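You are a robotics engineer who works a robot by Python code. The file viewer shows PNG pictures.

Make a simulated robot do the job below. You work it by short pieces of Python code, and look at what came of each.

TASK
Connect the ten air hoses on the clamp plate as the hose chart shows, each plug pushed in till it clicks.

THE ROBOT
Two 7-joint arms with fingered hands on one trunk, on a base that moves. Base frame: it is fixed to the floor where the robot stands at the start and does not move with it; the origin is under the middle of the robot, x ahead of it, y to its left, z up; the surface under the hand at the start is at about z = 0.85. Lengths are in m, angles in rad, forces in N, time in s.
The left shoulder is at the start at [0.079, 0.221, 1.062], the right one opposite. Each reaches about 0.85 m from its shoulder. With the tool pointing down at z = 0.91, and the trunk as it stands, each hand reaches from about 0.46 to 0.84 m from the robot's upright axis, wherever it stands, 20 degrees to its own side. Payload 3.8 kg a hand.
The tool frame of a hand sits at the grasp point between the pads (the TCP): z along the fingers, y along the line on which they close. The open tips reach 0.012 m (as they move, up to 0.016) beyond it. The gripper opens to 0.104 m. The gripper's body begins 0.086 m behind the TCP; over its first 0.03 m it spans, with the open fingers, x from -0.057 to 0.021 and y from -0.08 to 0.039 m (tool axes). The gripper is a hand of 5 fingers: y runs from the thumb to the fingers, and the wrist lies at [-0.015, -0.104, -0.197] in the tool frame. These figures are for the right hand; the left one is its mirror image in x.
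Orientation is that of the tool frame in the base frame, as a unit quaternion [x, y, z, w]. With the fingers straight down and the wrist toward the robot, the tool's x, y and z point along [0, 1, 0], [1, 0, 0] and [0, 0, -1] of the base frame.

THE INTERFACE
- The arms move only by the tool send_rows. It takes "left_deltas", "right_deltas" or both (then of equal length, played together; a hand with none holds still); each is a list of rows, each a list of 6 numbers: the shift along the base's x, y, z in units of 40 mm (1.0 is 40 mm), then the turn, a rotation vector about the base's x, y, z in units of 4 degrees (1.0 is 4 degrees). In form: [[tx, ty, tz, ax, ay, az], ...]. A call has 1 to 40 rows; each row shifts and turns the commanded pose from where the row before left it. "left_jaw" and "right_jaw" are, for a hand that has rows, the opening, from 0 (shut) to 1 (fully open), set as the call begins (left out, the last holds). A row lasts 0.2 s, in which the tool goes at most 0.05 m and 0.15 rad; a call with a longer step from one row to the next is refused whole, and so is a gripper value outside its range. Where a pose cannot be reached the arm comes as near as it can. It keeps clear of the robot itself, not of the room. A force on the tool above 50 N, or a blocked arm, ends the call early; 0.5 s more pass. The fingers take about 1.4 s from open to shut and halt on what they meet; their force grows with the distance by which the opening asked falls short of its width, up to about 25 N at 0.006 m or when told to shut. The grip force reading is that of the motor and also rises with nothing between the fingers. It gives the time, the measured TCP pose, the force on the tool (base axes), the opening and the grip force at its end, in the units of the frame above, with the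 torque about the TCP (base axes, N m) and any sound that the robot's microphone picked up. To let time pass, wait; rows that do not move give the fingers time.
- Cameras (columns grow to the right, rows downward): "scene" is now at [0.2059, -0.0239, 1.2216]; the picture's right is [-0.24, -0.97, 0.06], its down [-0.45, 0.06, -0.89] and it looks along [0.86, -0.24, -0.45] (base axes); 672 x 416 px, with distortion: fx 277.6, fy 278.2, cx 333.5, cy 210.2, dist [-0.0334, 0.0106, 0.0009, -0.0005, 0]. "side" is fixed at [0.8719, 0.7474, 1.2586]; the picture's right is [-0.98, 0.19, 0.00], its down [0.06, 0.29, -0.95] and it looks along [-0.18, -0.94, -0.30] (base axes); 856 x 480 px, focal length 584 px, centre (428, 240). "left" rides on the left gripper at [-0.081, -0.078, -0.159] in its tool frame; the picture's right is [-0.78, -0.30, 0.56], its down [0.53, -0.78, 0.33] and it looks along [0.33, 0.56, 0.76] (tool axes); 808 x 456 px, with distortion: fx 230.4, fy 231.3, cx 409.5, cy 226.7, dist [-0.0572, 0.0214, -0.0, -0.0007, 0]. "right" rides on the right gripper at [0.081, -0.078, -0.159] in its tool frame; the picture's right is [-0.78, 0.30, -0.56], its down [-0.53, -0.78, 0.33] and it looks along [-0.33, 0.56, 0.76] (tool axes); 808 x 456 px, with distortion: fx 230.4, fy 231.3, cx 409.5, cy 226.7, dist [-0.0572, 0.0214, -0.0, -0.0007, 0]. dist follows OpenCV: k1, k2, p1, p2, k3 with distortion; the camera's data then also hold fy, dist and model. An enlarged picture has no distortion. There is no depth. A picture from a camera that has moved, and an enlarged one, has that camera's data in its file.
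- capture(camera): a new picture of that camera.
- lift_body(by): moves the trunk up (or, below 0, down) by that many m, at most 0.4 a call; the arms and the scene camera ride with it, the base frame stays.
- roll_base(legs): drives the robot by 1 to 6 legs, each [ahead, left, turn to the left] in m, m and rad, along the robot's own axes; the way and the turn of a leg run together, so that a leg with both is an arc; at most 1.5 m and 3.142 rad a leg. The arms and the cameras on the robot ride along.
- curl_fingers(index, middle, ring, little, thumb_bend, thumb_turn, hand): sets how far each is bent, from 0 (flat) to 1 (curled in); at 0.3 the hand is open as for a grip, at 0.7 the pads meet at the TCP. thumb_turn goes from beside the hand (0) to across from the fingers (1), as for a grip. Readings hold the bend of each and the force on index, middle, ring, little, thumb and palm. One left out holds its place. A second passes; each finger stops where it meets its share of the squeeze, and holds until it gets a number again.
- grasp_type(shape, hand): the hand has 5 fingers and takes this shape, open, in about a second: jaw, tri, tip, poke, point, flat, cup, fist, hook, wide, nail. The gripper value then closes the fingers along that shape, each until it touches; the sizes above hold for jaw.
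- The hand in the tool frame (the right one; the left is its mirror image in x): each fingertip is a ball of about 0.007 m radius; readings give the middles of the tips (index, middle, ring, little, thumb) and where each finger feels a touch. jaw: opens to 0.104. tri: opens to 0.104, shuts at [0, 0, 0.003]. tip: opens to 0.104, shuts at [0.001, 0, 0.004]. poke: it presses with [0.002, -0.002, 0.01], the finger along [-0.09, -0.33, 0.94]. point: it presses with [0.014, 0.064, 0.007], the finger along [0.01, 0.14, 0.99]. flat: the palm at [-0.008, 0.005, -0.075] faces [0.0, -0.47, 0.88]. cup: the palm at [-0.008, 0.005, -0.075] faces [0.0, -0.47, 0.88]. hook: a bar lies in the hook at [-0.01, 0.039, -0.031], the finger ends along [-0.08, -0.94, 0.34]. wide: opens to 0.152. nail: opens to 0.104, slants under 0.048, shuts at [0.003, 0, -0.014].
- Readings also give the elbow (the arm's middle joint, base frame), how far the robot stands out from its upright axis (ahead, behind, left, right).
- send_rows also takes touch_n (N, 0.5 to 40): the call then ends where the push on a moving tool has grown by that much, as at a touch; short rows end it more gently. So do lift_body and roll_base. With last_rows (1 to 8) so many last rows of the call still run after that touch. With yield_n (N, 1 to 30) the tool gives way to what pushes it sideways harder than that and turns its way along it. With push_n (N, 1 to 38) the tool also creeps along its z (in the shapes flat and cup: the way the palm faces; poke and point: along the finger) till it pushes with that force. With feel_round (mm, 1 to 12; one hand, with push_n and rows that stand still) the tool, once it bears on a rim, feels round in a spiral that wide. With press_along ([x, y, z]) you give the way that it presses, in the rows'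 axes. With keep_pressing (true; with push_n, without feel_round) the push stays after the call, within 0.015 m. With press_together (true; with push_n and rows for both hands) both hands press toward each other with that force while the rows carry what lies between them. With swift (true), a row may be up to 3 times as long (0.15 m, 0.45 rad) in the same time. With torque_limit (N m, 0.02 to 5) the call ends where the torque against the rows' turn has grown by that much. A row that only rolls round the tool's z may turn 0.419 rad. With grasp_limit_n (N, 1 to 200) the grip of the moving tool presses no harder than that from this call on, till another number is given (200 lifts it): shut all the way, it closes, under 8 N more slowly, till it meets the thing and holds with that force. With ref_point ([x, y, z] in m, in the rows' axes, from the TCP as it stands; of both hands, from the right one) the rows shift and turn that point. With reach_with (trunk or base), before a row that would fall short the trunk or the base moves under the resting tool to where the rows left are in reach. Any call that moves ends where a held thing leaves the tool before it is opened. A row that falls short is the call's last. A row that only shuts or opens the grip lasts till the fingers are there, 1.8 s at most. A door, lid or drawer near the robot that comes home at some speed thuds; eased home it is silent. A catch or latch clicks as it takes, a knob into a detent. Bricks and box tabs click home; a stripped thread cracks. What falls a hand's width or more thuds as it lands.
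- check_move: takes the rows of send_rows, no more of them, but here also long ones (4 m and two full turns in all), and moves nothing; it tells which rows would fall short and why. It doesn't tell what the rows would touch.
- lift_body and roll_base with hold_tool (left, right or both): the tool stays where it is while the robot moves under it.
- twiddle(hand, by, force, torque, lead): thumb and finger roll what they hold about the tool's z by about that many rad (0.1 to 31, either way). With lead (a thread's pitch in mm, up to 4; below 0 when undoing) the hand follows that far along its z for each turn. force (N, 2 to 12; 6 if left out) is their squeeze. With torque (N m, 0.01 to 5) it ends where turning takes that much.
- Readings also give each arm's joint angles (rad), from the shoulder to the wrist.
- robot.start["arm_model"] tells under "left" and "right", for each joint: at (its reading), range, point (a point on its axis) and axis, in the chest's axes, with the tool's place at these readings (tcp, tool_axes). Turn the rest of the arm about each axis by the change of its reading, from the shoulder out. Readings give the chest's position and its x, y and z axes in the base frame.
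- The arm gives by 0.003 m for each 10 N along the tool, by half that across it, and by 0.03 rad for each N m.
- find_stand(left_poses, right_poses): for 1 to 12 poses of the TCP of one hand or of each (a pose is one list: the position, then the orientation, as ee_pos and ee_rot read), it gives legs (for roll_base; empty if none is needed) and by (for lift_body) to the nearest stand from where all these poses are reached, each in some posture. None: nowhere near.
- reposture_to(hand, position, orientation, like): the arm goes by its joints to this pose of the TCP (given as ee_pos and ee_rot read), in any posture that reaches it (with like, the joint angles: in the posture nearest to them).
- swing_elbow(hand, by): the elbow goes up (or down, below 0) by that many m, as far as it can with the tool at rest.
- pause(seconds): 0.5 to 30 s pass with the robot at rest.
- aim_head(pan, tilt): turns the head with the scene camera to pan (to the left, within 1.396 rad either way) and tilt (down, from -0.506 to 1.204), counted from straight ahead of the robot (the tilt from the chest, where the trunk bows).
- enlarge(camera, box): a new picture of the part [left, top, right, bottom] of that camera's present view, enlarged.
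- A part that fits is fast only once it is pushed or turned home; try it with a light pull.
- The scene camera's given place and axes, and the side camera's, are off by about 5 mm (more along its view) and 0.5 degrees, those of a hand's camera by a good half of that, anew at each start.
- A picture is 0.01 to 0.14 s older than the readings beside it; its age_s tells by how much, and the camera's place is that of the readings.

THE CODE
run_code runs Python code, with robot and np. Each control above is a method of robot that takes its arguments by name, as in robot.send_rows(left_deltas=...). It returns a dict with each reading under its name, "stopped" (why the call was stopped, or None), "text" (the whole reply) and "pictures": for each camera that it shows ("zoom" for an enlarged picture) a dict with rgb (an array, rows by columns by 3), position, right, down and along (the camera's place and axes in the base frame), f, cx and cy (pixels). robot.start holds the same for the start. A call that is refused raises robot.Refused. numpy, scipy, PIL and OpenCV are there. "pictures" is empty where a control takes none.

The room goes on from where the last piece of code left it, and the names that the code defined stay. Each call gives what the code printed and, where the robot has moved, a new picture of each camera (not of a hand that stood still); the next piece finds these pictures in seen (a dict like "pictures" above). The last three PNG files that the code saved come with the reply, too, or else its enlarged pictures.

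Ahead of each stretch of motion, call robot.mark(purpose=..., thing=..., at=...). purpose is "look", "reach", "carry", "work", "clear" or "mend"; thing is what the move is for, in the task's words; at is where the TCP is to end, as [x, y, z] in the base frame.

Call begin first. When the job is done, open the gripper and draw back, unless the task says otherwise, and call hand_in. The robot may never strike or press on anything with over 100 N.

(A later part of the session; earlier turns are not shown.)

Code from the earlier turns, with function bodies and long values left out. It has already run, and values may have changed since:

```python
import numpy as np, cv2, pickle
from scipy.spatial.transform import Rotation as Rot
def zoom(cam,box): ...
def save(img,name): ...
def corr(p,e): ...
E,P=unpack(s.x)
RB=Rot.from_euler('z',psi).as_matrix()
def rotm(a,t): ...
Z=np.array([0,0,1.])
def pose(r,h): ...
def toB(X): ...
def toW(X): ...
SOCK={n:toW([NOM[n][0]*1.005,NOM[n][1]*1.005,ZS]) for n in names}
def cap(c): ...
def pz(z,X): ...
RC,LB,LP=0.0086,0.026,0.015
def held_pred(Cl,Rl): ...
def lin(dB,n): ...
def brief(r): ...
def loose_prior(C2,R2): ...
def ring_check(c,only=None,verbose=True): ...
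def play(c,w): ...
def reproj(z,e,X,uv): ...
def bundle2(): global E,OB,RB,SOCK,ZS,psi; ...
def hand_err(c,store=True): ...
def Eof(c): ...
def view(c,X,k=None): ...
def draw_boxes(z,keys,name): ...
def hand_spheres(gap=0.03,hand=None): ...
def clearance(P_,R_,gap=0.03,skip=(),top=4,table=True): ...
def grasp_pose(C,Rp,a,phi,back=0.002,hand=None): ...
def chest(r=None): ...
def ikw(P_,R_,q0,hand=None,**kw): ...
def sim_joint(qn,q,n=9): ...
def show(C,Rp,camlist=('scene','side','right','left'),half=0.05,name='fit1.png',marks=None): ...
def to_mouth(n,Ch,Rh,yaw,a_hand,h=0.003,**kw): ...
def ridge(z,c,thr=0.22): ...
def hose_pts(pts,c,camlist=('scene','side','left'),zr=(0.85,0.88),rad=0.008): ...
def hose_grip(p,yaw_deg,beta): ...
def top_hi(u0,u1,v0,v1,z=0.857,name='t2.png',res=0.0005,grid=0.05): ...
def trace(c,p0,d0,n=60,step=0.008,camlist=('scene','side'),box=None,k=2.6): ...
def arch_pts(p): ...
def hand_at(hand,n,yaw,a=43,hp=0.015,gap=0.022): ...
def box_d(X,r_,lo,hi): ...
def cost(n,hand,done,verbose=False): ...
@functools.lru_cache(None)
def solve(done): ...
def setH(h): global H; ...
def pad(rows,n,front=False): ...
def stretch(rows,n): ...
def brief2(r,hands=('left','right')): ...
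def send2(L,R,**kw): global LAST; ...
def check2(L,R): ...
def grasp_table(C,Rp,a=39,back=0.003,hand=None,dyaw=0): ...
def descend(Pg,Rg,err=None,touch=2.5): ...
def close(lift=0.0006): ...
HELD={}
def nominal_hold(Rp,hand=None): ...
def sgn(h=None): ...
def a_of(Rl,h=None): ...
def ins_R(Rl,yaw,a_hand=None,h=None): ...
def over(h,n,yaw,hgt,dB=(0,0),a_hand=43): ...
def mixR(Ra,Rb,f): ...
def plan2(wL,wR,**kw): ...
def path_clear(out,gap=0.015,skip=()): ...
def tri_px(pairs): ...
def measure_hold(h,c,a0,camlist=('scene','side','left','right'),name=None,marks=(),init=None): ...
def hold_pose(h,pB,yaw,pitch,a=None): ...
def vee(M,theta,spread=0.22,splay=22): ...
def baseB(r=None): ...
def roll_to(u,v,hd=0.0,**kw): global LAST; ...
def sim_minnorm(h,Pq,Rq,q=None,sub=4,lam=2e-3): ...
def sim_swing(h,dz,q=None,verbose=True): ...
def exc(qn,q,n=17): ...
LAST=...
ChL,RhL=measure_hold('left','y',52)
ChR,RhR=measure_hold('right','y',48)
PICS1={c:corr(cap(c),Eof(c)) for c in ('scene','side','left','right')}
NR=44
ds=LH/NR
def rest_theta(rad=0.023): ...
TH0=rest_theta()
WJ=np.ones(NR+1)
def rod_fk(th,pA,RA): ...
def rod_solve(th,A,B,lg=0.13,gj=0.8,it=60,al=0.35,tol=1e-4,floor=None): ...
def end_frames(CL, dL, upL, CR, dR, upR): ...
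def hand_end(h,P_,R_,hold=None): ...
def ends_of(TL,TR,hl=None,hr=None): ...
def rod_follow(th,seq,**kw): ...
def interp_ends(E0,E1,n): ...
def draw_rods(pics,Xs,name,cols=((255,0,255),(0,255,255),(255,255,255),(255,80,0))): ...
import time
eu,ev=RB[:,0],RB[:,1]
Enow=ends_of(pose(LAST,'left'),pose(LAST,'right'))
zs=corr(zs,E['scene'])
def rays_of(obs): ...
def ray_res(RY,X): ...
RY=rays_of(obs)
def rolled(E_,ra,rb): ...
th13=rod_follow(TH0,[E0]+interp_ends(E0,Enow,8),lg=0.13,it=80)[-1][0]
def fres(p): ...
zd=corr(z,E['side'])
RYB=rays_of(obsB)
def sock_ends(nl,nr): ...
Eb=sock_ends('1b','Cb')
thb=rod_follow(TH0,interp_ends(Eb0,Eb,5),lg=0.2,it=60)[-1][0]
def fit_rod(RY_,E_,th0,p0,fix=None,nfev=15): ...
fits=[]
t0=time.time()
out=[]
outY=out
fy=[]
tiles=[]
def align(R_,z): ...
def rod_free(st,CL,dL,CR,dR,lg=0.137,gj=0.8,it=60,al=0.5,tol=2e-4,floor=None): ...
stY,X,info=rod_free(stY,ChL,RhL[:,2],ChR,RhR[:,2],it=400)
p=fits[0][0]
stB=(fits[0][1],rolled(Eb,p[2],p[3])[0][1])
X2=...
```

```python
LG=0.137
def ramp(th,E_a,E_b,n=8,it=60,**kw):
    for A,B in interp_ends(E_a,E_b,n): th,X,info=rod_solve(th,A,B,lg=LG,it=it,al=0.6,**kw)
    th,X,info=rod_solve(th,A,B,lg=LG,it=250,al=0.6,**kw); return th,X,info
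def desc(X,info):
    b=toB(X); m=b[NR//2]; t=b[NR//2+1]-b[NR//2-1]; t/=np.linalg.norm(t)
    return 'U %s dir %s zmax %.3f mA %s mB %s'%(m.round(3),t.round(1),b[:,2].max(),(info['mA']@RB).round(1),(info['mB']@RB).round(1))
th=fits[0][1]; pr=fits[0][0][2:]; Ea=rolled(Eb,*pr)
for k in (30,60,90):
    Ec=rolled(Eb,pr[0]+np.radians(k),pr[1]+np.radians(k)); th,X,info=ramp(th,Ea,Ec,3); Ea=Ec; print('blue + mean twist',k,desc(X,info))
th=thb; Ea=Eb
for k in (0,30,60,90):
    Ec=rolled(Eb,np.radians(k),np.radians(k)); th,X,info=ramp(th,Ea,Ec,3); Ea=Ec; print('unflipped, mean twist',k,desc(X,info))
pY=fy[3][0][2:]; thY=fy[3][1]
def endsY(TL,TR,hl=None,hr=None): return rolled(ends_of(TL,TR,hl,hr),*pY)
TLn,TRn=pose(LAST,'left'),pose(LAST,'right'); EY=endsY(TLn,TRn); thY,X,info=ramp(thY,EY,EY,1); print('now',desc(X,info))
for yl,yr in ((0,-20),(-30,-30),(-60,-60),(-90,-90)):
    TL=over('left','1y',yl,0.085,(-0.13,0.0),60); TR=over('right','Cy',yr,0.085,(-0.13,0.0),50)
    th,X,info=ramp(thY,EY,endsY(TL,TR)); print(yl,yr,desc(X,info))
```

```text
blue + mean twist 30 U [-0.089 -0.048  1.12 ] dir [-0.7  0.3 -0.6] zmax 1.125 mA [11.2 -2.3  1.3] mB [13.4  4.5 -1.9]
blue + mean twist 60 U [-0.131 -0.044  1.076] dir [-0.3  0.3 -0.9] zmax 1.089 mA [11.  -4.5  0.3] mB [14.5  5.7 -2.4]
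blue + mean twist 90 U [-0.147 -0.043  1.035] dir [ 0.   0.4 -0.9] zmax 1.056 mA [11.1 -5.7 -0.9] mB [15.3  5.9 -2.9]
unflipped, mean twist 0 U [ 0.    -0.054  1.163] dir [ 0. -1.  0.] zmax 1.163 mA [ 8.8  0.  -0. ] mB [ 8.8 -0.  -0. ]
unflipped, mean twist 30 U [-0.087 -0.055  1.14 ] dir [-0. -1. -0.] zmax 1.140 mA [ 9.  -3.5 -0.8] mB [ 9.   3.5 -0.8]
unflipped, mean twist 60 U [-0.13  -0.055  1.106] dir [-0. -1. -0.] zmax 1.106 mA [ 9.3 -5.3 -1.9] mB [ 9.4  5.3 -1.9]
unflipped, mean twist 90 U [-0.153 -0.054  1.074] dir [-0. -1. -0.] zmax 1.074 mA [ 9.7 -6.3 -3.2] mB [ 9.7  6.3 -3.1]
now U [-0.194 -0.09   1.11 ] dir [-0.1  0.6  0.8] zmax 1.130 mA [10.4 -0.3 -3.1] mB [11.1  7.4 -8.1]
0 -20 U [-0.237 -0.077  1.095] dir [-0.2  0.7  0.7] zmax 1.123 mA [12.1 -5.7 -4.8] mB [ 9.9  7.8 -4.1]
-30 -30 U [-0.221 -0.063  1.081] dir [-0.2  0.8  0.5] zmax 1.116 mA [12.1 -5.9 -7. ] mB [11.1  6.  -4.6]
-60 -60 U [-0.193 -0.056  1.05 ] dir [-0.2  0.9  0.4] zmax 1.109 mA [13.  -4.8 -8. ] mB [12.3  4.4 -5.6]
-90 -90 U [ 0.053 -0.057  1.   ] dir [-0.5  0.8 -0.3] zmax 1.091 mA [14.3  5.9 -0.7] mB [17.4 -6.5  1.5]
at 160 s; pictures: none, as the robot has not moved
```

```python
def tip_about(T_,h,ang,dv=0,du=0,dz=0,yaw=0):
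    C=T_[0]+T_[1]@HELD[h][0]; Q=rotm(ev,np.radians(ang))@rotm(Z,np.radians(sgn(h)*yaw)); R_=Q@T_[1]
    return C+RB@[du,-sgn(h)*dv,dz]-R_@HELD[h][0],R_
print(sgn('left'),sgn('right'))
for dv in (0,-0.04,-0.08):
  for yaw in (0,-30):
    th=thY; Ea=EY
    for ang in (0,15,30,45,60):
        TL=tip_about(TLn,'left',ang,dv,yaw=yaw); TR=tip_about(TRn,'right',ang*0.6,dv,yaw=yaw); Ec=endsY(TL,TR); th,X,info=ramp(th,Ea,Ec,3); Ea=Ec
        print(dv,yaw,ang,desc(X,info))
    print()
```

```text
-1 1
0 0 0 U [-0.194 -0.09   1.11 ] dir [-0.1  0.6  0.8] zmax 1.130 mA [10.4 -0.3 -3.1] mB [11.1  7.4 -8.1]
0 0 15 U [-0.153 -0.085  1.161] dir [0.2 0.7 0.7] zmax 1.172 mA [ 8.1  1.1 -4.9] mB [ 8.4  3.8 -9. ]
0 0 30 U [ 0.007 -0.068  1.201] dir [0.8 0.6 0. ] zmax 1.201 mA [ 4.4  6.4 -5. ] mB [ 5.1 -4.7 -9.4]
0 0 45 U [ 0.091 -0.062  1.142] dir [ 0.7  0.5 -0.5] zmax 1.145 mA [ 2.4  9.  -5.1] mB [  3.4  -8.8 -10. ]
0 0 60 U [ 0.121 -0.061  1.087] dir [ 0.5  0.4 -0.8] zmax 1.094 mA [ 0.6  9.6 -5.1] mB [  1.8 -10.5 -10.3]

0 -30 0 U [-0.17  -0.087  1.085] dir [-0.3  0.6  0.7] zmax 1.125 mA [10.2  0.5 -6.2] mB [13.2  5.2 -7.7]
0 -30 15 U [-0.145 -0.083  1.117] dir [-0.1  0.7  0.7] zmax 1.135 mA [ 7.5  1.4 -7.5] mB [10.4  2.2 -9.5]
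0 -30 30 U [-0.044 -0.075  1.179] dir [0.6 0.6 0.5] zmax 1.182 mA [ 3.1  4.6 -7.8] mB [  5.6  -4.3 -11. ]
0 -30 45 U [ 0.064 -0.07   1.146] dir [ 0.9  0.5 -0.2] zmax 1.146 mA [-0.2  7.5 -7.7] mB [  2.3  -9.5 -12.2]
0 -30 60 U [ 0.103 -0.069  1.095] dir [ 0.7  0.4 -0.6] zmax 1.099 mA [-2.8  8.  -7. ] mB [ -0.  -11.5 -12.6]

-0.04 0 0 U [-0.197 -0.1    1.175] dir [0.1 0.7 0.7] zmax 1.187 mA [ 6.5 -0.6 -5. ] mB [ 5.6  7.8 -7.5]
-0.04 0 15 U [ 0.005 -0.064  1.238] dir [ 0.7  0.8 -0. ] zmax 1.238 mA [ 1.5  6.4 -3.3] mB [ 3.  -3.7 -7.7]
-0.04 0 30 U [ 0.113 -0.051  1.157] dir [ 0.4  0.7 -0.6] zmax 1.161 mA [ 0.5 10.3 -1.7] mB [ 1.6 -9.  -8. ]
-0.04 0 45 U [ 0.144 -0.051  1.094] dir [ 0.2  0.7 -0.7] zmax 1.101 mA [-0.  11.1 -1.4] mB [  0.2 -11.   -7.9]
-0.04 0 60 U [ 0.154 -0.053  1.041] dir [ 0.1  0.6 -0.8] zmax 1.053 mA [-0.7 10.9 -1.2] mB [ -1.  -12.1  -7.6]

-0.04 -30 0 U [-0.177 -0.093  1.176] dir [0.1 0.7 0.7] zmax 1.188 mA [ 5.7 -0.6 -8.3] mB [ 6.9  4.7 -7.7]
-0.04 -30 15 U [ 0.042 -0.07   1.214] dir [ 0.7  0.7 -0.1] zmax 1.214 mA [ 0.6  7.2 -5.7] mB [  2.2  -7.1 -10.1]
-0.04 -30 30 U [ 0.118 -0.066  1.142] dir [ 0.5  0.7 -0.5] zmax 1.145 mA [-0.9  9.6 -4.9] mB [ -0.4 -11.  -10.7]
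-0.04 -30 45 U [ 0.143 -0.067  1.084] dir [ 0.3  0.6 -0.7] zmax 1.090 mA [-2.3  9.9 -4.4] mB [ -2.4 -12.7 -10.5]
-0.04 -30 60 U [ 0.15  -0.068  1.034] dir [ 0.2  0.6 -0.8] zmax 1.044 mA [-3.7  9.3 -3.5] mB [ -4.1 -13.7  -9.9]

-0.08 0 0 U [-0.156 -0.121  1.233] dir [0.3 0.6 0.7] zmax 1.239 mA [ 2.8  0.4 -5.8] mB [ 0.4  5.5 -6.1]
-0.08 0 15 U [ 0.094 -0.038  1.203] dir [ 0.4  0.8 -0.5] zmax 1.206 mA [-3.8 10.2  0. ] mB [ 0.3 -7.1 -6.5]
-0.08 0 30 U [ 0.148 -0.035  1.121] dir [ 0.2  0.8 -0.6] zmax 1.128 mA [-3.4 12.5  2.4] mB [ -1.  -10.   -6.1]
-0.08 0 45 U [ 0.165 -0.039  1.058] dir [-0.   0.8 -0.6] zmax 1.068 mA [-2.4 13.   3.3] mB [ -2.2 -11.4  -5.6]
-0.08 0 60 U [ 0.167 -0.045  1.006] dir [-0.1  0.8 -0.6] zmax 1.041 mA [-1.7 12.5  3.7] mB [ -3.1 -12.3  -4.9]

-0.08 -30 0 U [ 0.031 -0.069  1.246] dir [ 0.6  0.8 -0.1] zmax 1.246 mA [-1.9  6.9 -4.7] mB [ 0.5 -5.5 -8.7]
-0.08 -30 15 U [ 0.134 -0.06   1.151] dir [ 0.3  0.8 -0.5] zmax 1.155 mA [-2.8 11.3 -2. ] mB [ -2.2 -10.3  -9. ]
-0.08 -30 30 U [ 0.16  -0.062  1.083] dir [ 0.1  0.8 -0.6] zmax 1.090 mA [-2.9 12.  -1.1] mB [ -4.2 -12.1  -8.5]
-0.08 -30 45 U [ 0.167 -0.066  1.029] dir [-0.   0.8 -0.6] zmax 1.049 mA [-3.1 11.7 -0.4] mB [ -5.9 -13.1  -7.6]
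-0.08 -30 60 U [ 0.163 -0.069  0.983] dir [-0.1  0.8 -0.6] zmax 1.040 mA [-3.5 10.7  0.2] mB [ -7.2 -13.8  -6.5]
at 160 s; pictures: none, as the robot has not moved
```

```python
ARCH={'1b':fits[0][2]}
def dense(X,n=200):
    t=np.linspace(0,len(X)-1,n); return np.array([np.interp(t,np.arange(len(X)),X[:,k]) for k in range(3)]).T
from scipy.spatial import cKDTree
def arch_clear(h,P_,R_,gap=0.015,extra=()):
    S,N=hand_spheres(gap,h); X=P_+S[:,:3]@R_.T; b=(9,)
    for k,A in list(ARCH.items())+list(extra):
        d=cKDTree(dense(A)).query(X)[0]-S[:,3]-0.003; i=np.argmin(d); b=min(b,(round(float(d[i]),3),k,N[i]))
    return b
def rod_gap(X): return min((round(float(cKDTree(dense(A)).query(dense(X))[0].min()-0.006),3),k) for k,A in ARCH.items())
def at_centre(h,CB,R_): return toW(CB)-R_@HELD[h][0],R_
def sim_rod_path(th,oL,oR,endsf,every=1,verbose=True):
    n=max(len(oL[1]),len(oR[1])); 
    def at(o,i):
        f=(i+1)/n*len(o[1])-1; a=int(np.clip(np.floor(f),0,len(o[1])-1)); b=min(a+1,len(o[1])-1); k=np.clip(f-a,0,1)
        return o[1][a]*(1-k)+o[1][b]*k,mixR(o[2][a],o[2][b],k)
    for i in range(n):
        TL,TR=at(oL,i),at(oR,i); th,X,info=rod_solve(th,*endsf(TL,TR),lg=LG,it=80,al=0.6)
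        if verbose and (i%every==0 or i==n-1): print(i,toB(TL[0]).round(3),toB(TR[0]).round(3),'U',toB(X[NR//2]).round(3),'gap',rod_gap(X),arch_clear('left',*TL),arch_clear('right',*TR),'mL',(info['mA']@RB).round(0),'mR',(info['mB']@RB).round(0))
    return th,X
RL1=rotm(ev,np.radians(22))@TLn[1]; RR1=rotm(ev,np.radians(10))@TRn[1]
W1L=at_centre('left',[-0.075,0.055,1.05],RL1); W1R=at_centre('right',[-0.075,-0.165,1.05],RR1)
W2L=at_centre('left',[0.03,0.055,1.045],RL1); W2R=at_centre('right',[0.03,-0.17,1.035],RR1)
W3L=at_centre('left',[0.055,0.055,0.99],rotm(ev,np.radians(15))@TLn[1]); W3R=at_centre('right',[0.055,-0.172,0.975],rotm(ev,np.radians(-5))@TRn[1])
L,R,out=plan2([W1L,W2L,W3L],[W1R,W2R,W3R],vmax=0.025,wmax=0.08); path_clear(out); check2(L,R)
print(sim_minnorm('left',out[0][1],out[0][2])[-1].round(2),sim_minnorm('right',out[1][1],out[1][2])[-1].round(2))
th3,X3=sim_rod_path(thY,out[0],out[1],endsY)
```

```text
left [(0.0287, 'padB', 'litE')]
right [(0.0329, 'plugCb', 'th0')]
14 rows: ['every row is in reach']
[ 1.41  0.16 -0.63  0.53  1.23 -1.15  0.43] [ 1.03  0.6  -0.71  1.29  0.95 -0.8   1.  ]
0 [-0.076  0.084  1.031] [-0.077 -0.189  1.033] U [-0.192 -0.089  1.131] gap (0.078, '1b') (0.073, '1b', 'idxT') (0.069, '1b', 'idxT') mL [ 9. -0. -4.] mR [10.  7. -8.]
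1 [-0.076  0.077  1.037] [-0.077 -0.181  1.04 ] U [-0.183 -0.088  1.165] gap (0.076, '1b') (0.072, '1b', 'idxT') (0.068, '1b', 'idxT') mL [ 8.  0. -4.] mR [ 8.  6. -9.]
2 [-0.076  0.069  1.044] [-0.077 -0.173  1.047] U [-0.149 -0.084  1.214] gap (0.071, '1b') (0.071, '1b', 'idx0') (0.066, '1b', 'idxT') mL [ 6.  1. -5.] mR [ 6.  4. -8.]
3 [-0.075  0.062  1.049] [-0.068 -0.17   1.049] U [-0.082 -0.082  1.25 ] gap (0.054, '1b') (0.07, '1b', 'idx0') (0.058, '1b', 'idxT') mL [ 4.  4. -4.] mR [ 5.  1. -8.]
4 [-0.075  0.057  1.053] [-0.048 -0.171  1.047] U [-0.041 -0.084  1.256] gap (0.041, '1b') (0.068, '1b', 'idx1') (0.044, '1b', 'idxT') mL [ 3.  5. -4.] mR [ 4.  0. -8.]
5 [-0.07   0.056  1.054] [-0.027 -0.172  1.045] U [-0.023 -0.087  1.255] gap (0.029, '1b') (0.064, '1b', 'idx1') (0.033, '1b', 'idxT') mL [ 2.  5. -4.] mR [ 4.  0. -8.]
6 [-0.047  0.056  1.053] [-0.006 -0.173  1.042] U [ 0.002 -0.088  1.253] gap (0.01, '1b') (0.047, '1b', 'idx0') (0.032, '1b', 'idxT') mL [ 3.  5. -4.] mR [ 4.  0. -8.]
7 [-0.023  0.056  1.052] [ 0.015 -0.174  1.038] U [ 0.027 -0.091  1.25 ] gap (0.002, '1b') (0.033, '1b', 'idxT') (0.026, '1b', 'thT') mL [ 3.  5. -4.] mR [ 4. -0. -8.]
8 [0.001 0.056 1.051] [ 0.03  -0.174  1.032] U [ 0.032 -0.099  1.245] gap (0.003, '1b') (0.027, '1b', 'idxT') (0.026, '1b', 'thT') mL [ 4.  4. -4.] mR [ 4.  0. -8.]
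9 [0.024 0.056 1.05 ] [ 0.04  -0.175  1.021] U [ 0.023 -0.108  1.235] gap (0.005, '1b') (0.034, '1b', 'thT') (0.027, '1b', 'thT') mL [ 5.  3. -5.] mR [ 4.  1. -7.]
10 [0.043 0.056 1.039] [ 0.047 -0.176  1.006] U [-0.014 -0.111  1.202] gap (-0.002, '1b') (0.031, '1b', 'thT') (0.027, '1b', 'th0') mL [ 6.  1. -6.] mR [ 4.  3. -7.]
11 [0.052 0.056 1.018] [ 0.051 -0.176  0.992] U [-0.041 -0.103  1.162] gap (0.003, '1b') (0.027, '1b', 'thT') (0.024, '1b', 'th1') mL [ 7. -1. -7.] mR [ 6.  4. -7.]
12 [0.055 0.056 1.002] [ 0.052 -0.176  0.98 ] U [-0.055 -0.099  1.135] gap (0.008, '1b') (0.026, '1b', 'thT') (0.021, '1b', 'th1') mL [ 7. -1. -7.] mR [ 6.  5. -6.]
13 [0.055 0.056 0.994] [ 0.053 -0.176  0.974] U [-0.061 -0.097  1.121] gap (0.0, '1b') (0.026, '1b', 'th0') (0.019, '1b', 'th1') mL [ 7. -2. -7.] mR [ 7.  5. -6.]
at 160 s; pictures: scene, side
```

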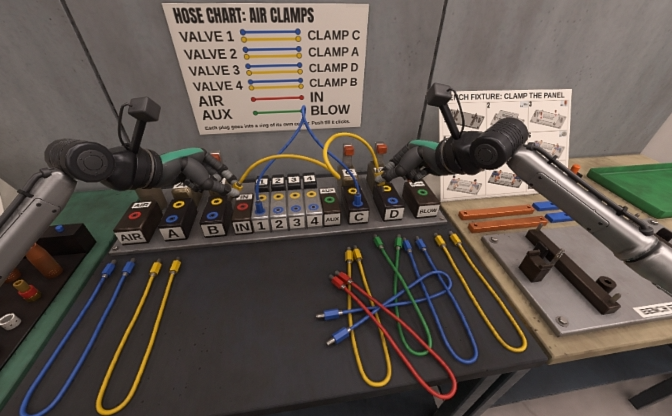

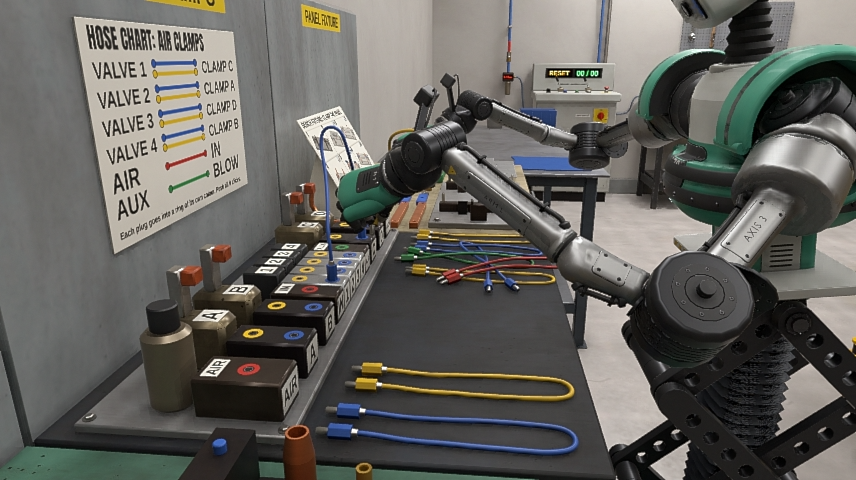

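```python
RL1=rotm(ev,np.radians(24))@TLn[1]; RR1=rotm(ev,np.radians(12))@TRn[1]
W1L=at_centre('left',[-0.065,0.055,1.06],RL1); W1R=at_centre('right',[-0.065,-0.165,1.06],RR1)
L,R,out=plan2([W1L],[W1R],vmax=0.02,wmax=0.08); path_clear(out)
if check2(L,R):
    send2(L,R,left_jaw=0.0,right_jaw=0.0,grasp_limit_n=40)
    print([l for l in LAST['text'].split('\n') if 'touch' in l or 'fingertips' in l or 'bend' in l])
    setH('left'); ChL,RhL=measure_hold('left','y',80,init=held_pred(*HELD['left']))
    setH('right'); ChR,RhR=measure_hold('right','y',55,init=held_pred(*HELD['right']))
```

```text
left [(0.0916, 'plug1b', 'idxT')]
right [(0.092, 'plugCb', 'idxT')]
8 rows: ['every row is in reach']
t 161.8 stop: None []
   L [-0.0626  0.0563  1.0635] F [ 0.5  0.4 -0.3] gap 0.0114 ff [21.7, 0.0, 0.0, 0.1, 21.6, 0.1] q [ 1.2   0.46 -0.6   1.36  1.25 -1.48  0.98] elb [-0.38  0.32  1.07]
   R [-0.0672 -0.1692  1.0618] F [-0.1 -0.7 -0.4] gap 0.0109 ff [21.2, 0.1, 0.0, 0.0, 21.1, 0.0] q [ 1.09  0.79 -0.64  1.72  1.11 -1.34  1.31] elb [-0.43 -0.43  1.08]
['left_bend: [0.67, 1.0, 1.0, 1.0, 0.65, 1.0]', 'left_fingertips: [[-0.0012, 0.0114, 0.003], [0.0085, -0.0031, -0.0593], [0.0248, -0.0038, -0.0661], [0.0378, -0.0047, -0.0709], [-0.0013, -0.0121, 0.0016]]', 'left_touch: [[-0.0012, 0.0061, 0.0038], -, -, -, [-0.0007, -0.0072, 0.0015]]', 'right_bend: [0.7, 1.0, 1.0, 1.0, 0.66, 1.0]', 'right_fingertips: [[0.0003, 0.0089, 0.0022], [-0.0072, -0.0018, -0.0574], [-0.025, -0.0046, -0.0647], [-0.0361, -0.0053, -0.07], [0.0007, -0.0092, 0.0017]]', 'right_touch: [[0.0004, 0.0071, 0.0019], -, -, -, [0.0009, -0.007, 0.0024]]']
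held: Cl [0.0031 0.001  0.0035] a -80.2 side -0.7 axisB [-0.3343  0.5763 -0.7457] tipB [-0.073   0.0722  1.0379] grip at -0.0042 [58, 47, 30, 65] [-0.2 -0.6 -0.3 -0.4  0.1  0.6 -0.   0.2] 0.55
held: Cl [0.0001 0.001  0.0044] a 66.0 side -4.6 axisB [-0.4319 -0.2918 -0.8534] tipB [-0.0782 -0.1746  1.0345] grip at -0.0013 [52, 59, 62, 29] [-0.1 -0.4 -0.4 -0.3 -0.1  0.4  0.1  0.3] 0.62
at 163 s; pictures: scene, right, left, side, left.png, right.png
```

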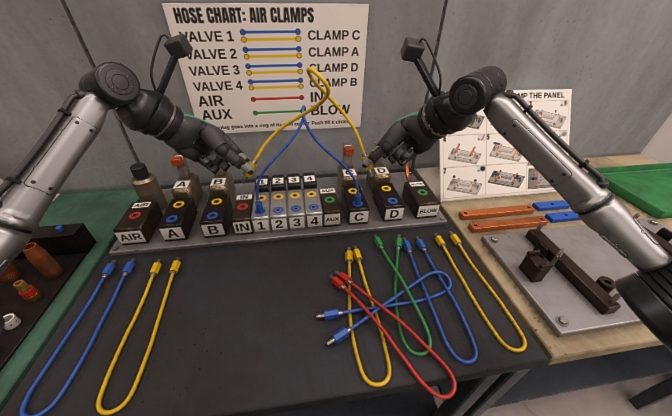

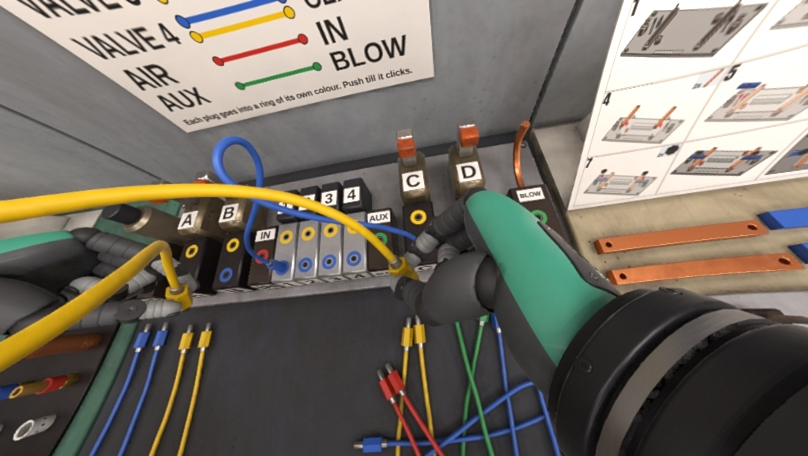

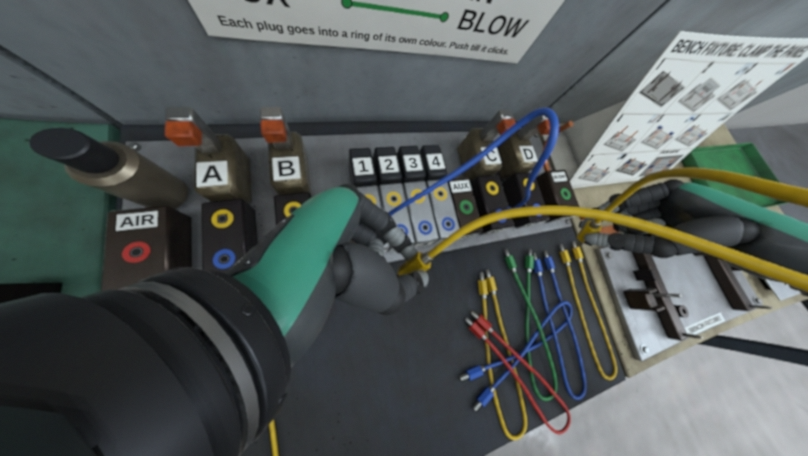

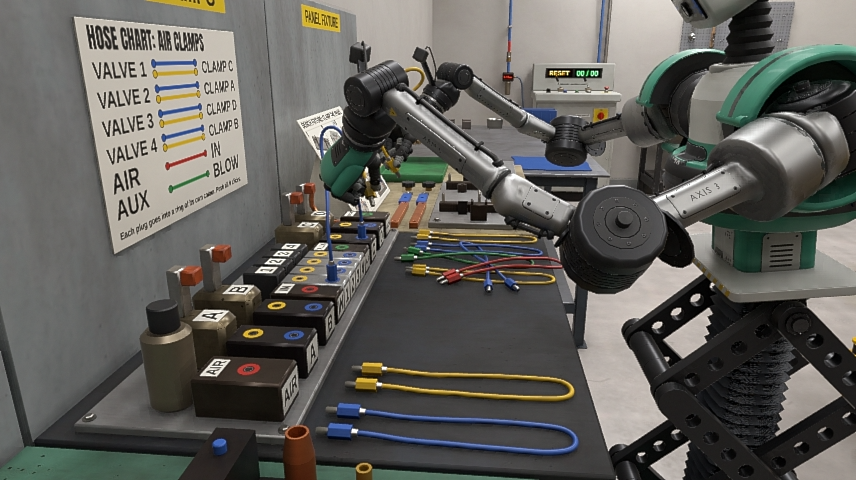

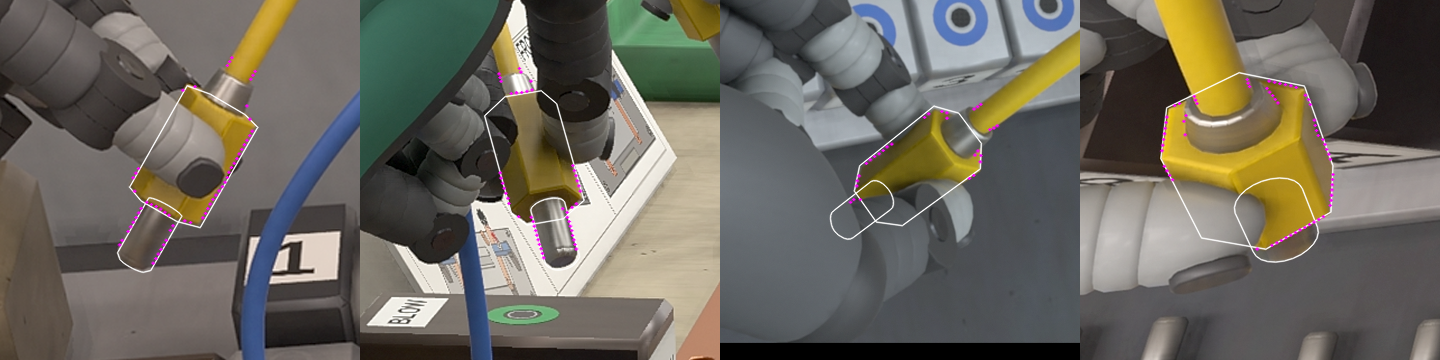

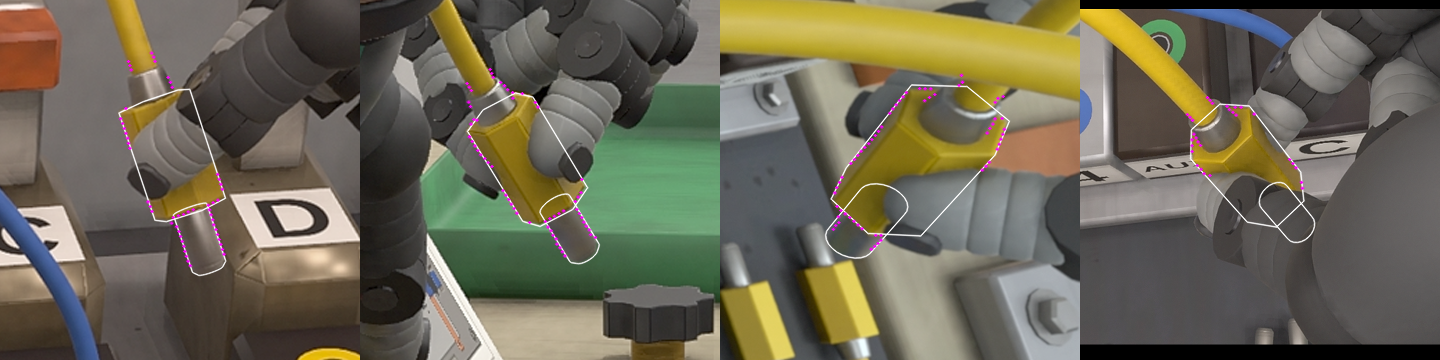

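```python
zs2=corr(zoom('scene',[220,40,420,200]),E['scene']); zd2=corr(zoom('side',[320,30,480,190]),E['side'])
PICS2={c:corr(cap(c),Eof(c)) for c in ('left','right')}
TLn,TRn=pose(LAST,'left'),pose(LAST,'right'); EY2=endsY(TLn,TRn); thY2,X,info=ramp(thY,EY,EY2,4); print(desc(X,info))
save(zs2['rgb'],'b.png'); save(zd2['rgb'],'c.png')
draw_rods([zs2,zd2,PICS2['left'],PICS2['right']],[X],'a.png')
```

```text
U [-0.166 -0.071  1.218] dir [0.3 0.8 0.6] zmax 1.224 mA [ 4.8 -2.4 -7.6] mB [ 5.   3.2 -7.1]
at 163 s; pictures: b.png, c.png, a.png
```

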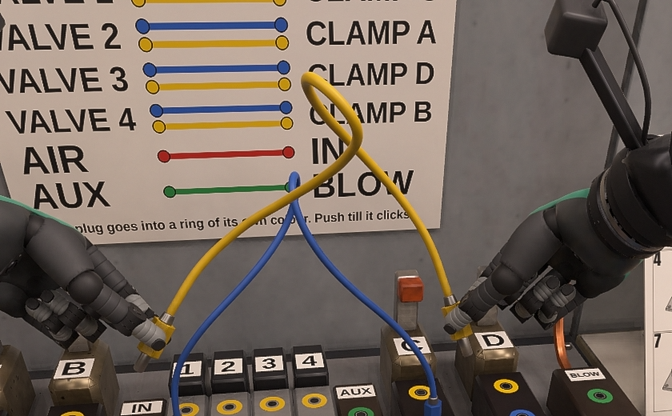

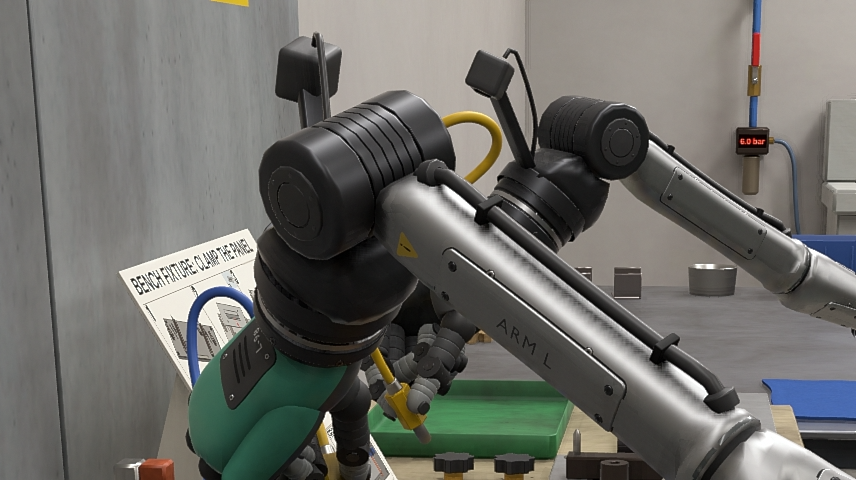

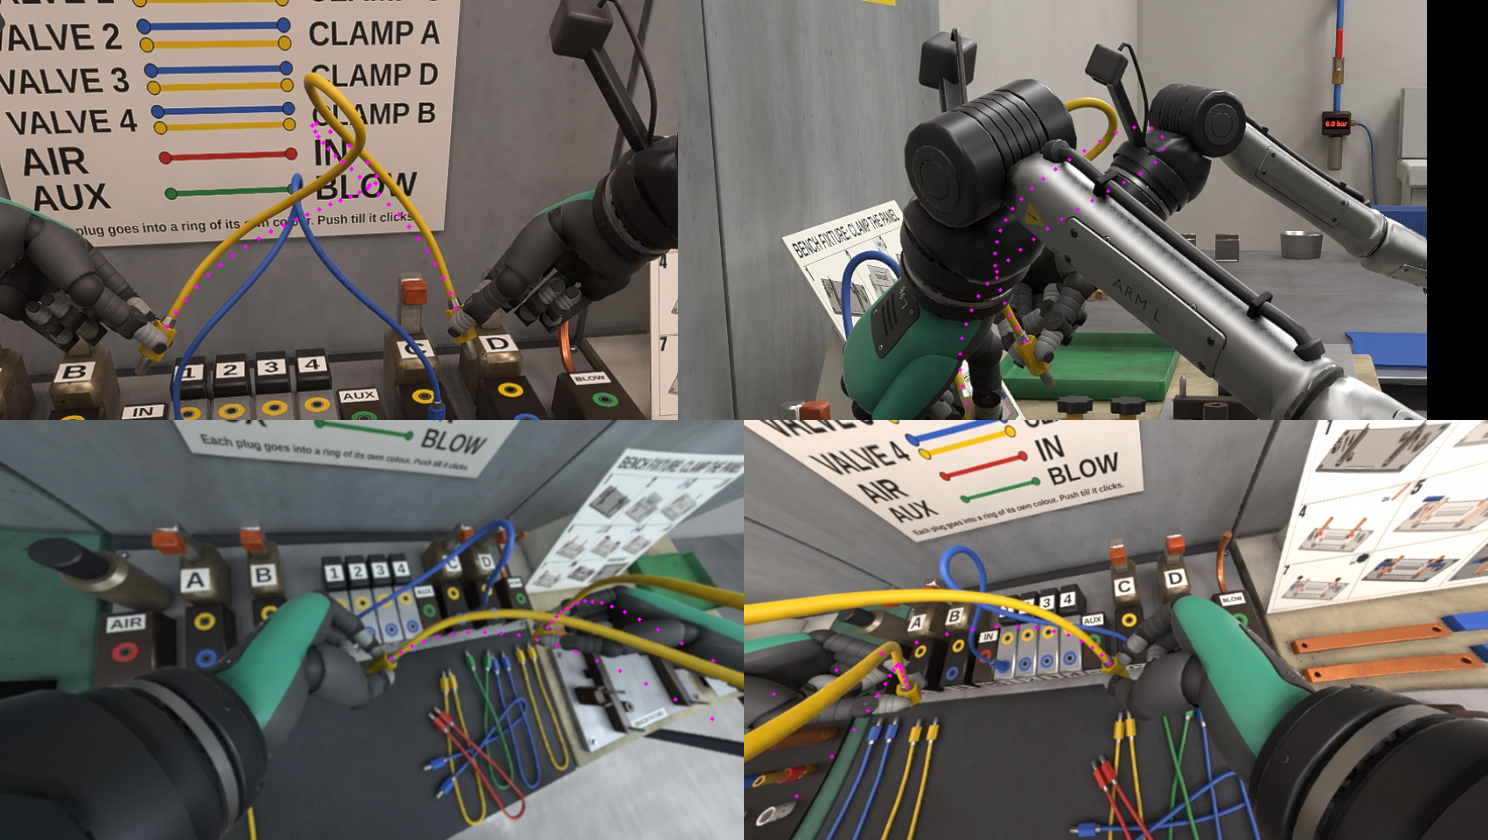

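```python
LG=0.142
thY2,X,info=ramp(thY2,EY2,EY2,1); print(desc(X,info))
RL2=rotm(ev,np.radians(6))@TLn[1]; RR2=rotm(ev,np.radians(16))@TRn[1]
W2L=at_centre('left',[0.025,0.06,1.06],RL2); W2R=at_centre('right',[0.03,-0.16,1.06],RR2)
Cl,Rl=HELD['left']; Rh_=ins_R(Rl,0,60,'left'); W3L=over('left','1y',0,0.016,(0,0),60)
W3R=at_centre('right',[0.075,-0.13,1.01],RR2)
L,R,out=plan2([W2L,W3L],[W2R,W3R],vmax=0.022,wmax=0.08); path_clear(out); check2(L,R)
print(sim_minnorm('left',out[0][1],out[0][2])[::3].round(2),sim_minnorm('right',out[1][1],out[1][2])[-1].round(2))
th3,X3=sim_rod_path(thY2,out[0],out[1],endsY)
setH('left')
for a_h in (55,58,60,62,65):
    print(a_h,[clearance(*over('left','1y',0,hh,(0,0),a_h),0.015,top=2) for hh in (0.016,0.0,-0.004)])
```

```text
U [-0.125 -0.068  1.251] dir [0.5 0.8 0.5] zmax 1.254 mA [ 3.3 -0.8 -6.8] mB [ 4.1  0.9 -6.5]
left [(0.0137, 'bodyB', 'lit2')]
right [(0.0123, 'padC', 'mid2')]
14 rows: ['right hand would fall short: row 11, 12, 13 (row 11: the arm is stretched; short by 0.01 m and 0.0 rad; the last pose is in reach with the trunk moved by -0.1 m; with reach_with the robot looks for a place from which the rows are in reach)']
[[ 1.23  0.43 -0.61  1.29  1.25 -1.48  0.95]
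 [ 1.47  0.24 -0.65  0.72  1.25 -1.46  0.72]
 [ 1.48  0.2  -0.61  0.57  1.27 -1.31  0.57]
 [ 1.25  0.26 -0.55  0.79  1.31 -1.08  0.48]
 [ 1.08  0.25 -0.47  0.84  1.39 -0.88  0.26]] [ 1.57  0.17 -0.81  0.41  1.12 -1.31  0.86]
0 [-0.053  0.057  1.064] [-0.059 -0.169  1.062] U [-0.101 -0.067  1.258] gap (0.047, '1b') (0.058, '1b', 'idx0') (0.056, '1b', 'idxT') mL [ 3. -0. -7.] mR [ 4.  0. -6.]
1 [-0.036  0.058  1.064] [-0.05  -0.169  1.062] U [-0.065 -0.063  1.266] gap (0.031, '1b') (0.048, '1b', 'idxT') (0.051, '1b', 'idxT') mL [ 3.  0. -6.] mR [ 4. -1. -6.]
2 [-0.014  0.059  1.064] [-0.037 -0.169  1.063] U [-0.01  -0.061  1.271] gap (0.017, '1b') (0.04, '1b', 'idxT') (0.045, '1b', 'idxT') mL [ 2.  1. -6.] mR [ 3. -3. -6.]
3 [0.007 0.06  1.065] [-0.022 -0.168  1.063] U [ 0.047 -0.064  1.269] gap (0.022, '1b') (0.039, '1b', 'idxT') (0.04, '1b', 'idxT') mL [ 2.  3. -6.] mR [ 2. -5. -5.]
4 [0.027 0.06  1.065] [-0.008 -0.167  1.063] U [ 0.098 -0.068  1.26 ] gap (0.037, '1b') (0.046, '1b', 'idxT') (0.039, '1b', 'idxT') mL [ 2.  4. -6.] mR [ 2. -6. -5.]
5 [0.033 0.06  1.061] [ 0.006 -0.166  1.064] U [ 0.104 -0.064  1.261] gap (0.043, '1b') (0.046, '1b', 'thT') (0.039, '1b', 'thT') mL [ 3.  4. -5.] mR [ 2. -5. -6.]
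6 [0.038 0.06  1.054] [ 0.019 -0.164  1.064] U [ 0.111 -0.056  1.259] gap (0.048, '1b') (0.041, '1b', 'thT') (0.039, '1b', 'thT') mL [ 3.  5. -5.] mR [ 2. -4. -6.]
7 [0.043 0.059 1.042] [ 0.033 -0.162  1.062] U [ 0.114 -0.045  1.255] gap (0.047, '1b') (0.035, '1b', 'thT') (0.04, '1b', 'thT') mL [ 3.  5. -4.] mR [ 2. -4. -7.]
8 [0.047 0.059 1.028] [ 0.046 -0.158  1.058] U [ 0.109 -0.033  1.25 ] gap (0.045, '1b') (0.028, '1b', 'thT') (0.043, '1b', 'thT') mL [ 2.  5. -4.] mR [ 3. -3. -8.]
9 [0.05  0.058 1.012] [ 0.056 -0.152  1.048] U [ 0.105 -0.024  1.24 ] gap (0.043, '1b') (0.024, '1b', 'thT') (0.043, '1b', 'thT') mL [ 2.  5. -4.] mR [ 3. -2. -8.]
10 [0.052 0.057 0.994] [ 0.064 -0.145  1.036] U [ 0.101 -0.015  1.228] gap (0.044, '1b') (0.023, '1b', 'th0') (0.045, '1b', 'thT') mL [ 2.  6. -4.] mR [ 3. -1. -8.]
11 [0.053 0.056 0.977] [ 0.07  -0.139  1.026] U [ 0.094 -0.005  1.215] gap (0.045, '1b') (0.021, '1b', 'th0') (0.048, '1b', 'th0') mL [ 2.  6. -4.] mR [ 4. -1. -9.]
12 [0.054 0.055 0.964] [ 0.073 -0.135  1.018] U [0.09  0.002 1.205] gap (0.045, '1b') (0.018, '1b', 'th1') (0.049, '1b', 'th0') mL [ 2.  6. -4.] mR [ 4. -0. -9.]
13 [0.054 0.055 0.958] [ 0.075 -0.133  1.014] U [0.089 0.006 1.2  ] gap (0.044, '1b') (0.018, '1b', 'th1') (0.049, '1b', 'th1') mL [ 2.  6. -4.] mR [ 4. -0. -9.]
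55 [[(0.0196, 'bodyB', 'lit2'), (0.0216, 'plug1b', 'th1')], [(0.0089, 'valves', 'lit2'), (0.0094, 'bodyB', 'lit2')], [(0.0049, 'valves', 'lit2'), (0.0068, 'bodyB', 'litE')]]
58 [[(0.016, 'bodyB', 'lit2'), (0.0215, 'plug1b', 'th1')], [(0.0061, 'valves', 'lit2'), (0.0065, 'bodyB', 'litE')], [(0.0021, 'valves', 'lit2'), (0.0044, 'bodyB', 'litE')]]
60 [[(0.0137, 'bodyB', 'lit2'), (0.0203, 'valves', 'lit2')], [(0.0043, 'valves', 'lit2'), (0.0048, 'bodyB', 'litE')], [(0.0003, 'valves', 'lit2'), (0.0034, 'bodyB', 'litE')]]
62 [[(0.0116, 'bodyB', 'lit2'), (0.0184, 'valves', 'lit2')], [(0.0024, 'valves', 'lit2'), (0.0036, 'bodyB', 'litE')], [(-0.0016, 'valves', 'lit2'), (0.003, 'bodyB', 'litE')]]
65 [[(0.0087, 'bodyB', 'lit2'), (0.0156, 'valves', 'lit2')], [(-0.0004, 'valves', 'lit2'), (0.0029, 'bodyB', 'litE')], [(-0.0044, 'valves', 'lit2'), (0.0029, 'bodyB', 'litE')]]
at 163 s; pictures: scene, side
```

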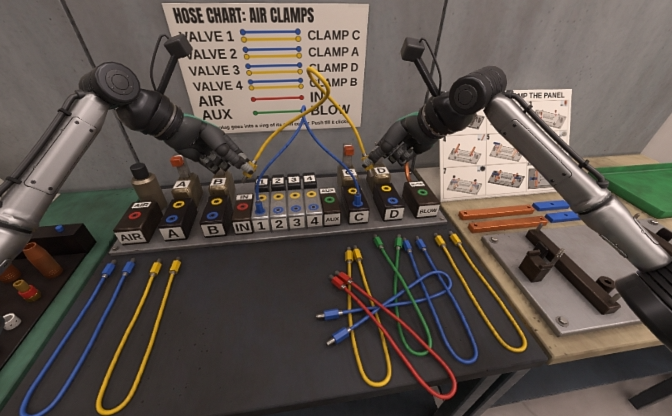

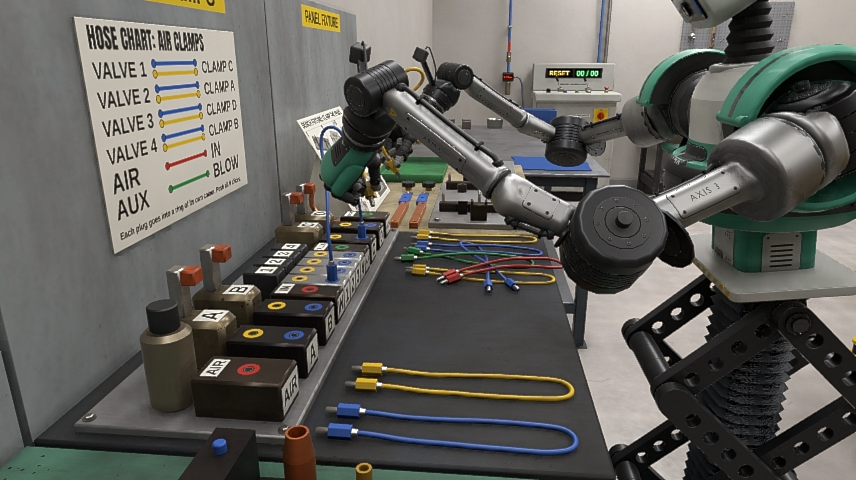

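```python
RR2=rotm(ev,np.radians(14))@TRn[1]
W2R=at_centre('right',[0.025,-0.16,1.06],RR2); W3R=at_centre('right',[0.055,-0.13,1.015],RR2); W3L=over('left','1y',0,0.014,(0,0),58)
L,R,out=plan2([W2L,W3L],[W2R,W3R],vmax=0.02,wmax=0.08); path_clear(out); ok=check2(L,R)
th3,X3=sim_rod_path(thY2,out[0],out[1],endsY,every=4)
if ok:
    send2(L,R,left_jaw=0.0,right_jaw=0.0,grasp_limit_n=40)
    setH('left'); ChL,RhL=measure_hold('left','y',80,init=held_pred(*HELD['left']),marks=[(SOCK['1y'],0.004)])
    print('socket',toB(SOCK['1y']))
```

```text
left [(0.0145, 'bodyB', 'lit2')]
right [(0.0315, 'padC', 'mid2')]
15 rows: ['every row is in reach']
0 [-0.054  0.057  1.064] [-0.059 -0.169  1.062] U [-0.104 -0.067  1.257] gap (0.048, '1b') (0.059, '1b', 'idx0') (0.056, '1b', 'idxT') mL [ 3. -0. -7.] mR [ 4.  0. -6.]
4 [0.017 0.06  1.065] [-0.018 -0.168  1.063] U [ 0.061 -0.064  1.267] gap (0.026, '1b') (0.042, '1b', 'idxT') (0.039, '1b', 'idxT') mL [ 2.  3. -6.] mR [ 2. -5. -5.]
8 [0.044 0.059 1.036] [ 0.03  -0.161  1.063] U [ 0.089 -0.039  1.257] gap (0.046, '1b') (0.032, '1b', 'thT') (0.039, '1b', 'thT') mL [ 3.  4. -4.] mR [ 3. -3. -7.]
12 [0.054 0.055 0.973] [ 0.053 -0.139  1.028] U [ 0.061 -0.     1.213] gap (0.041, '1b') (0.02, '1b', 'th1') (0.031, '1b', 'th0') mL [ 2.  4. -4.] mR [ 4. -1. -9.]
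14 [0.054 0.054 0.955] [ 0.055 -0.133  1.019] U [0.053 0.011 1.198] gap (0.037, '1b') (0.017, '1b', 'th1') (0.03, '1b', 'th0') mL [ 1.  4. -4.] mR [ 5. -0. -9.]
t 166.1 stop: None []
   L [0.0523 0.0528 0.9559] F [1.  0.1 0.3] gap 0.0114 ff [21.0, 0.0, 0.1, 0.1, 21.1, 0.0] q [ 1.06  0.26 -0.48  0.87  1.38 -0.86  0.25] elb [-0.38  0.27  1.03]
   R [ 0.0545 -0.1325  1.0185] F [ 0.2 -0.5  0.6] gap 0.0109 ff [21.9, 0.0, 0.1, 0.1, 21.7, 0.0] q [ 1.5   0.23 -0.77  0.6   1.08 -1.34  0.94] elb [-0.34 -0.28  1.14]
held: Cl [0.0024 0.0012 0.0032] a -79.6 side -0.9 axisB [-0.002   0.3649 -0.931 ] tipB [0.0535 0.0615 0.9261] grip at -0.0032 [52, 3, 32, 40] [-0.1 -0.2 -0.1 -0.   0.1  0.1  0.   0.2] 0.58
socket [0.055  0.063  0.9108]
at 168 s; pictures: scene, right, left, side, left.png
```

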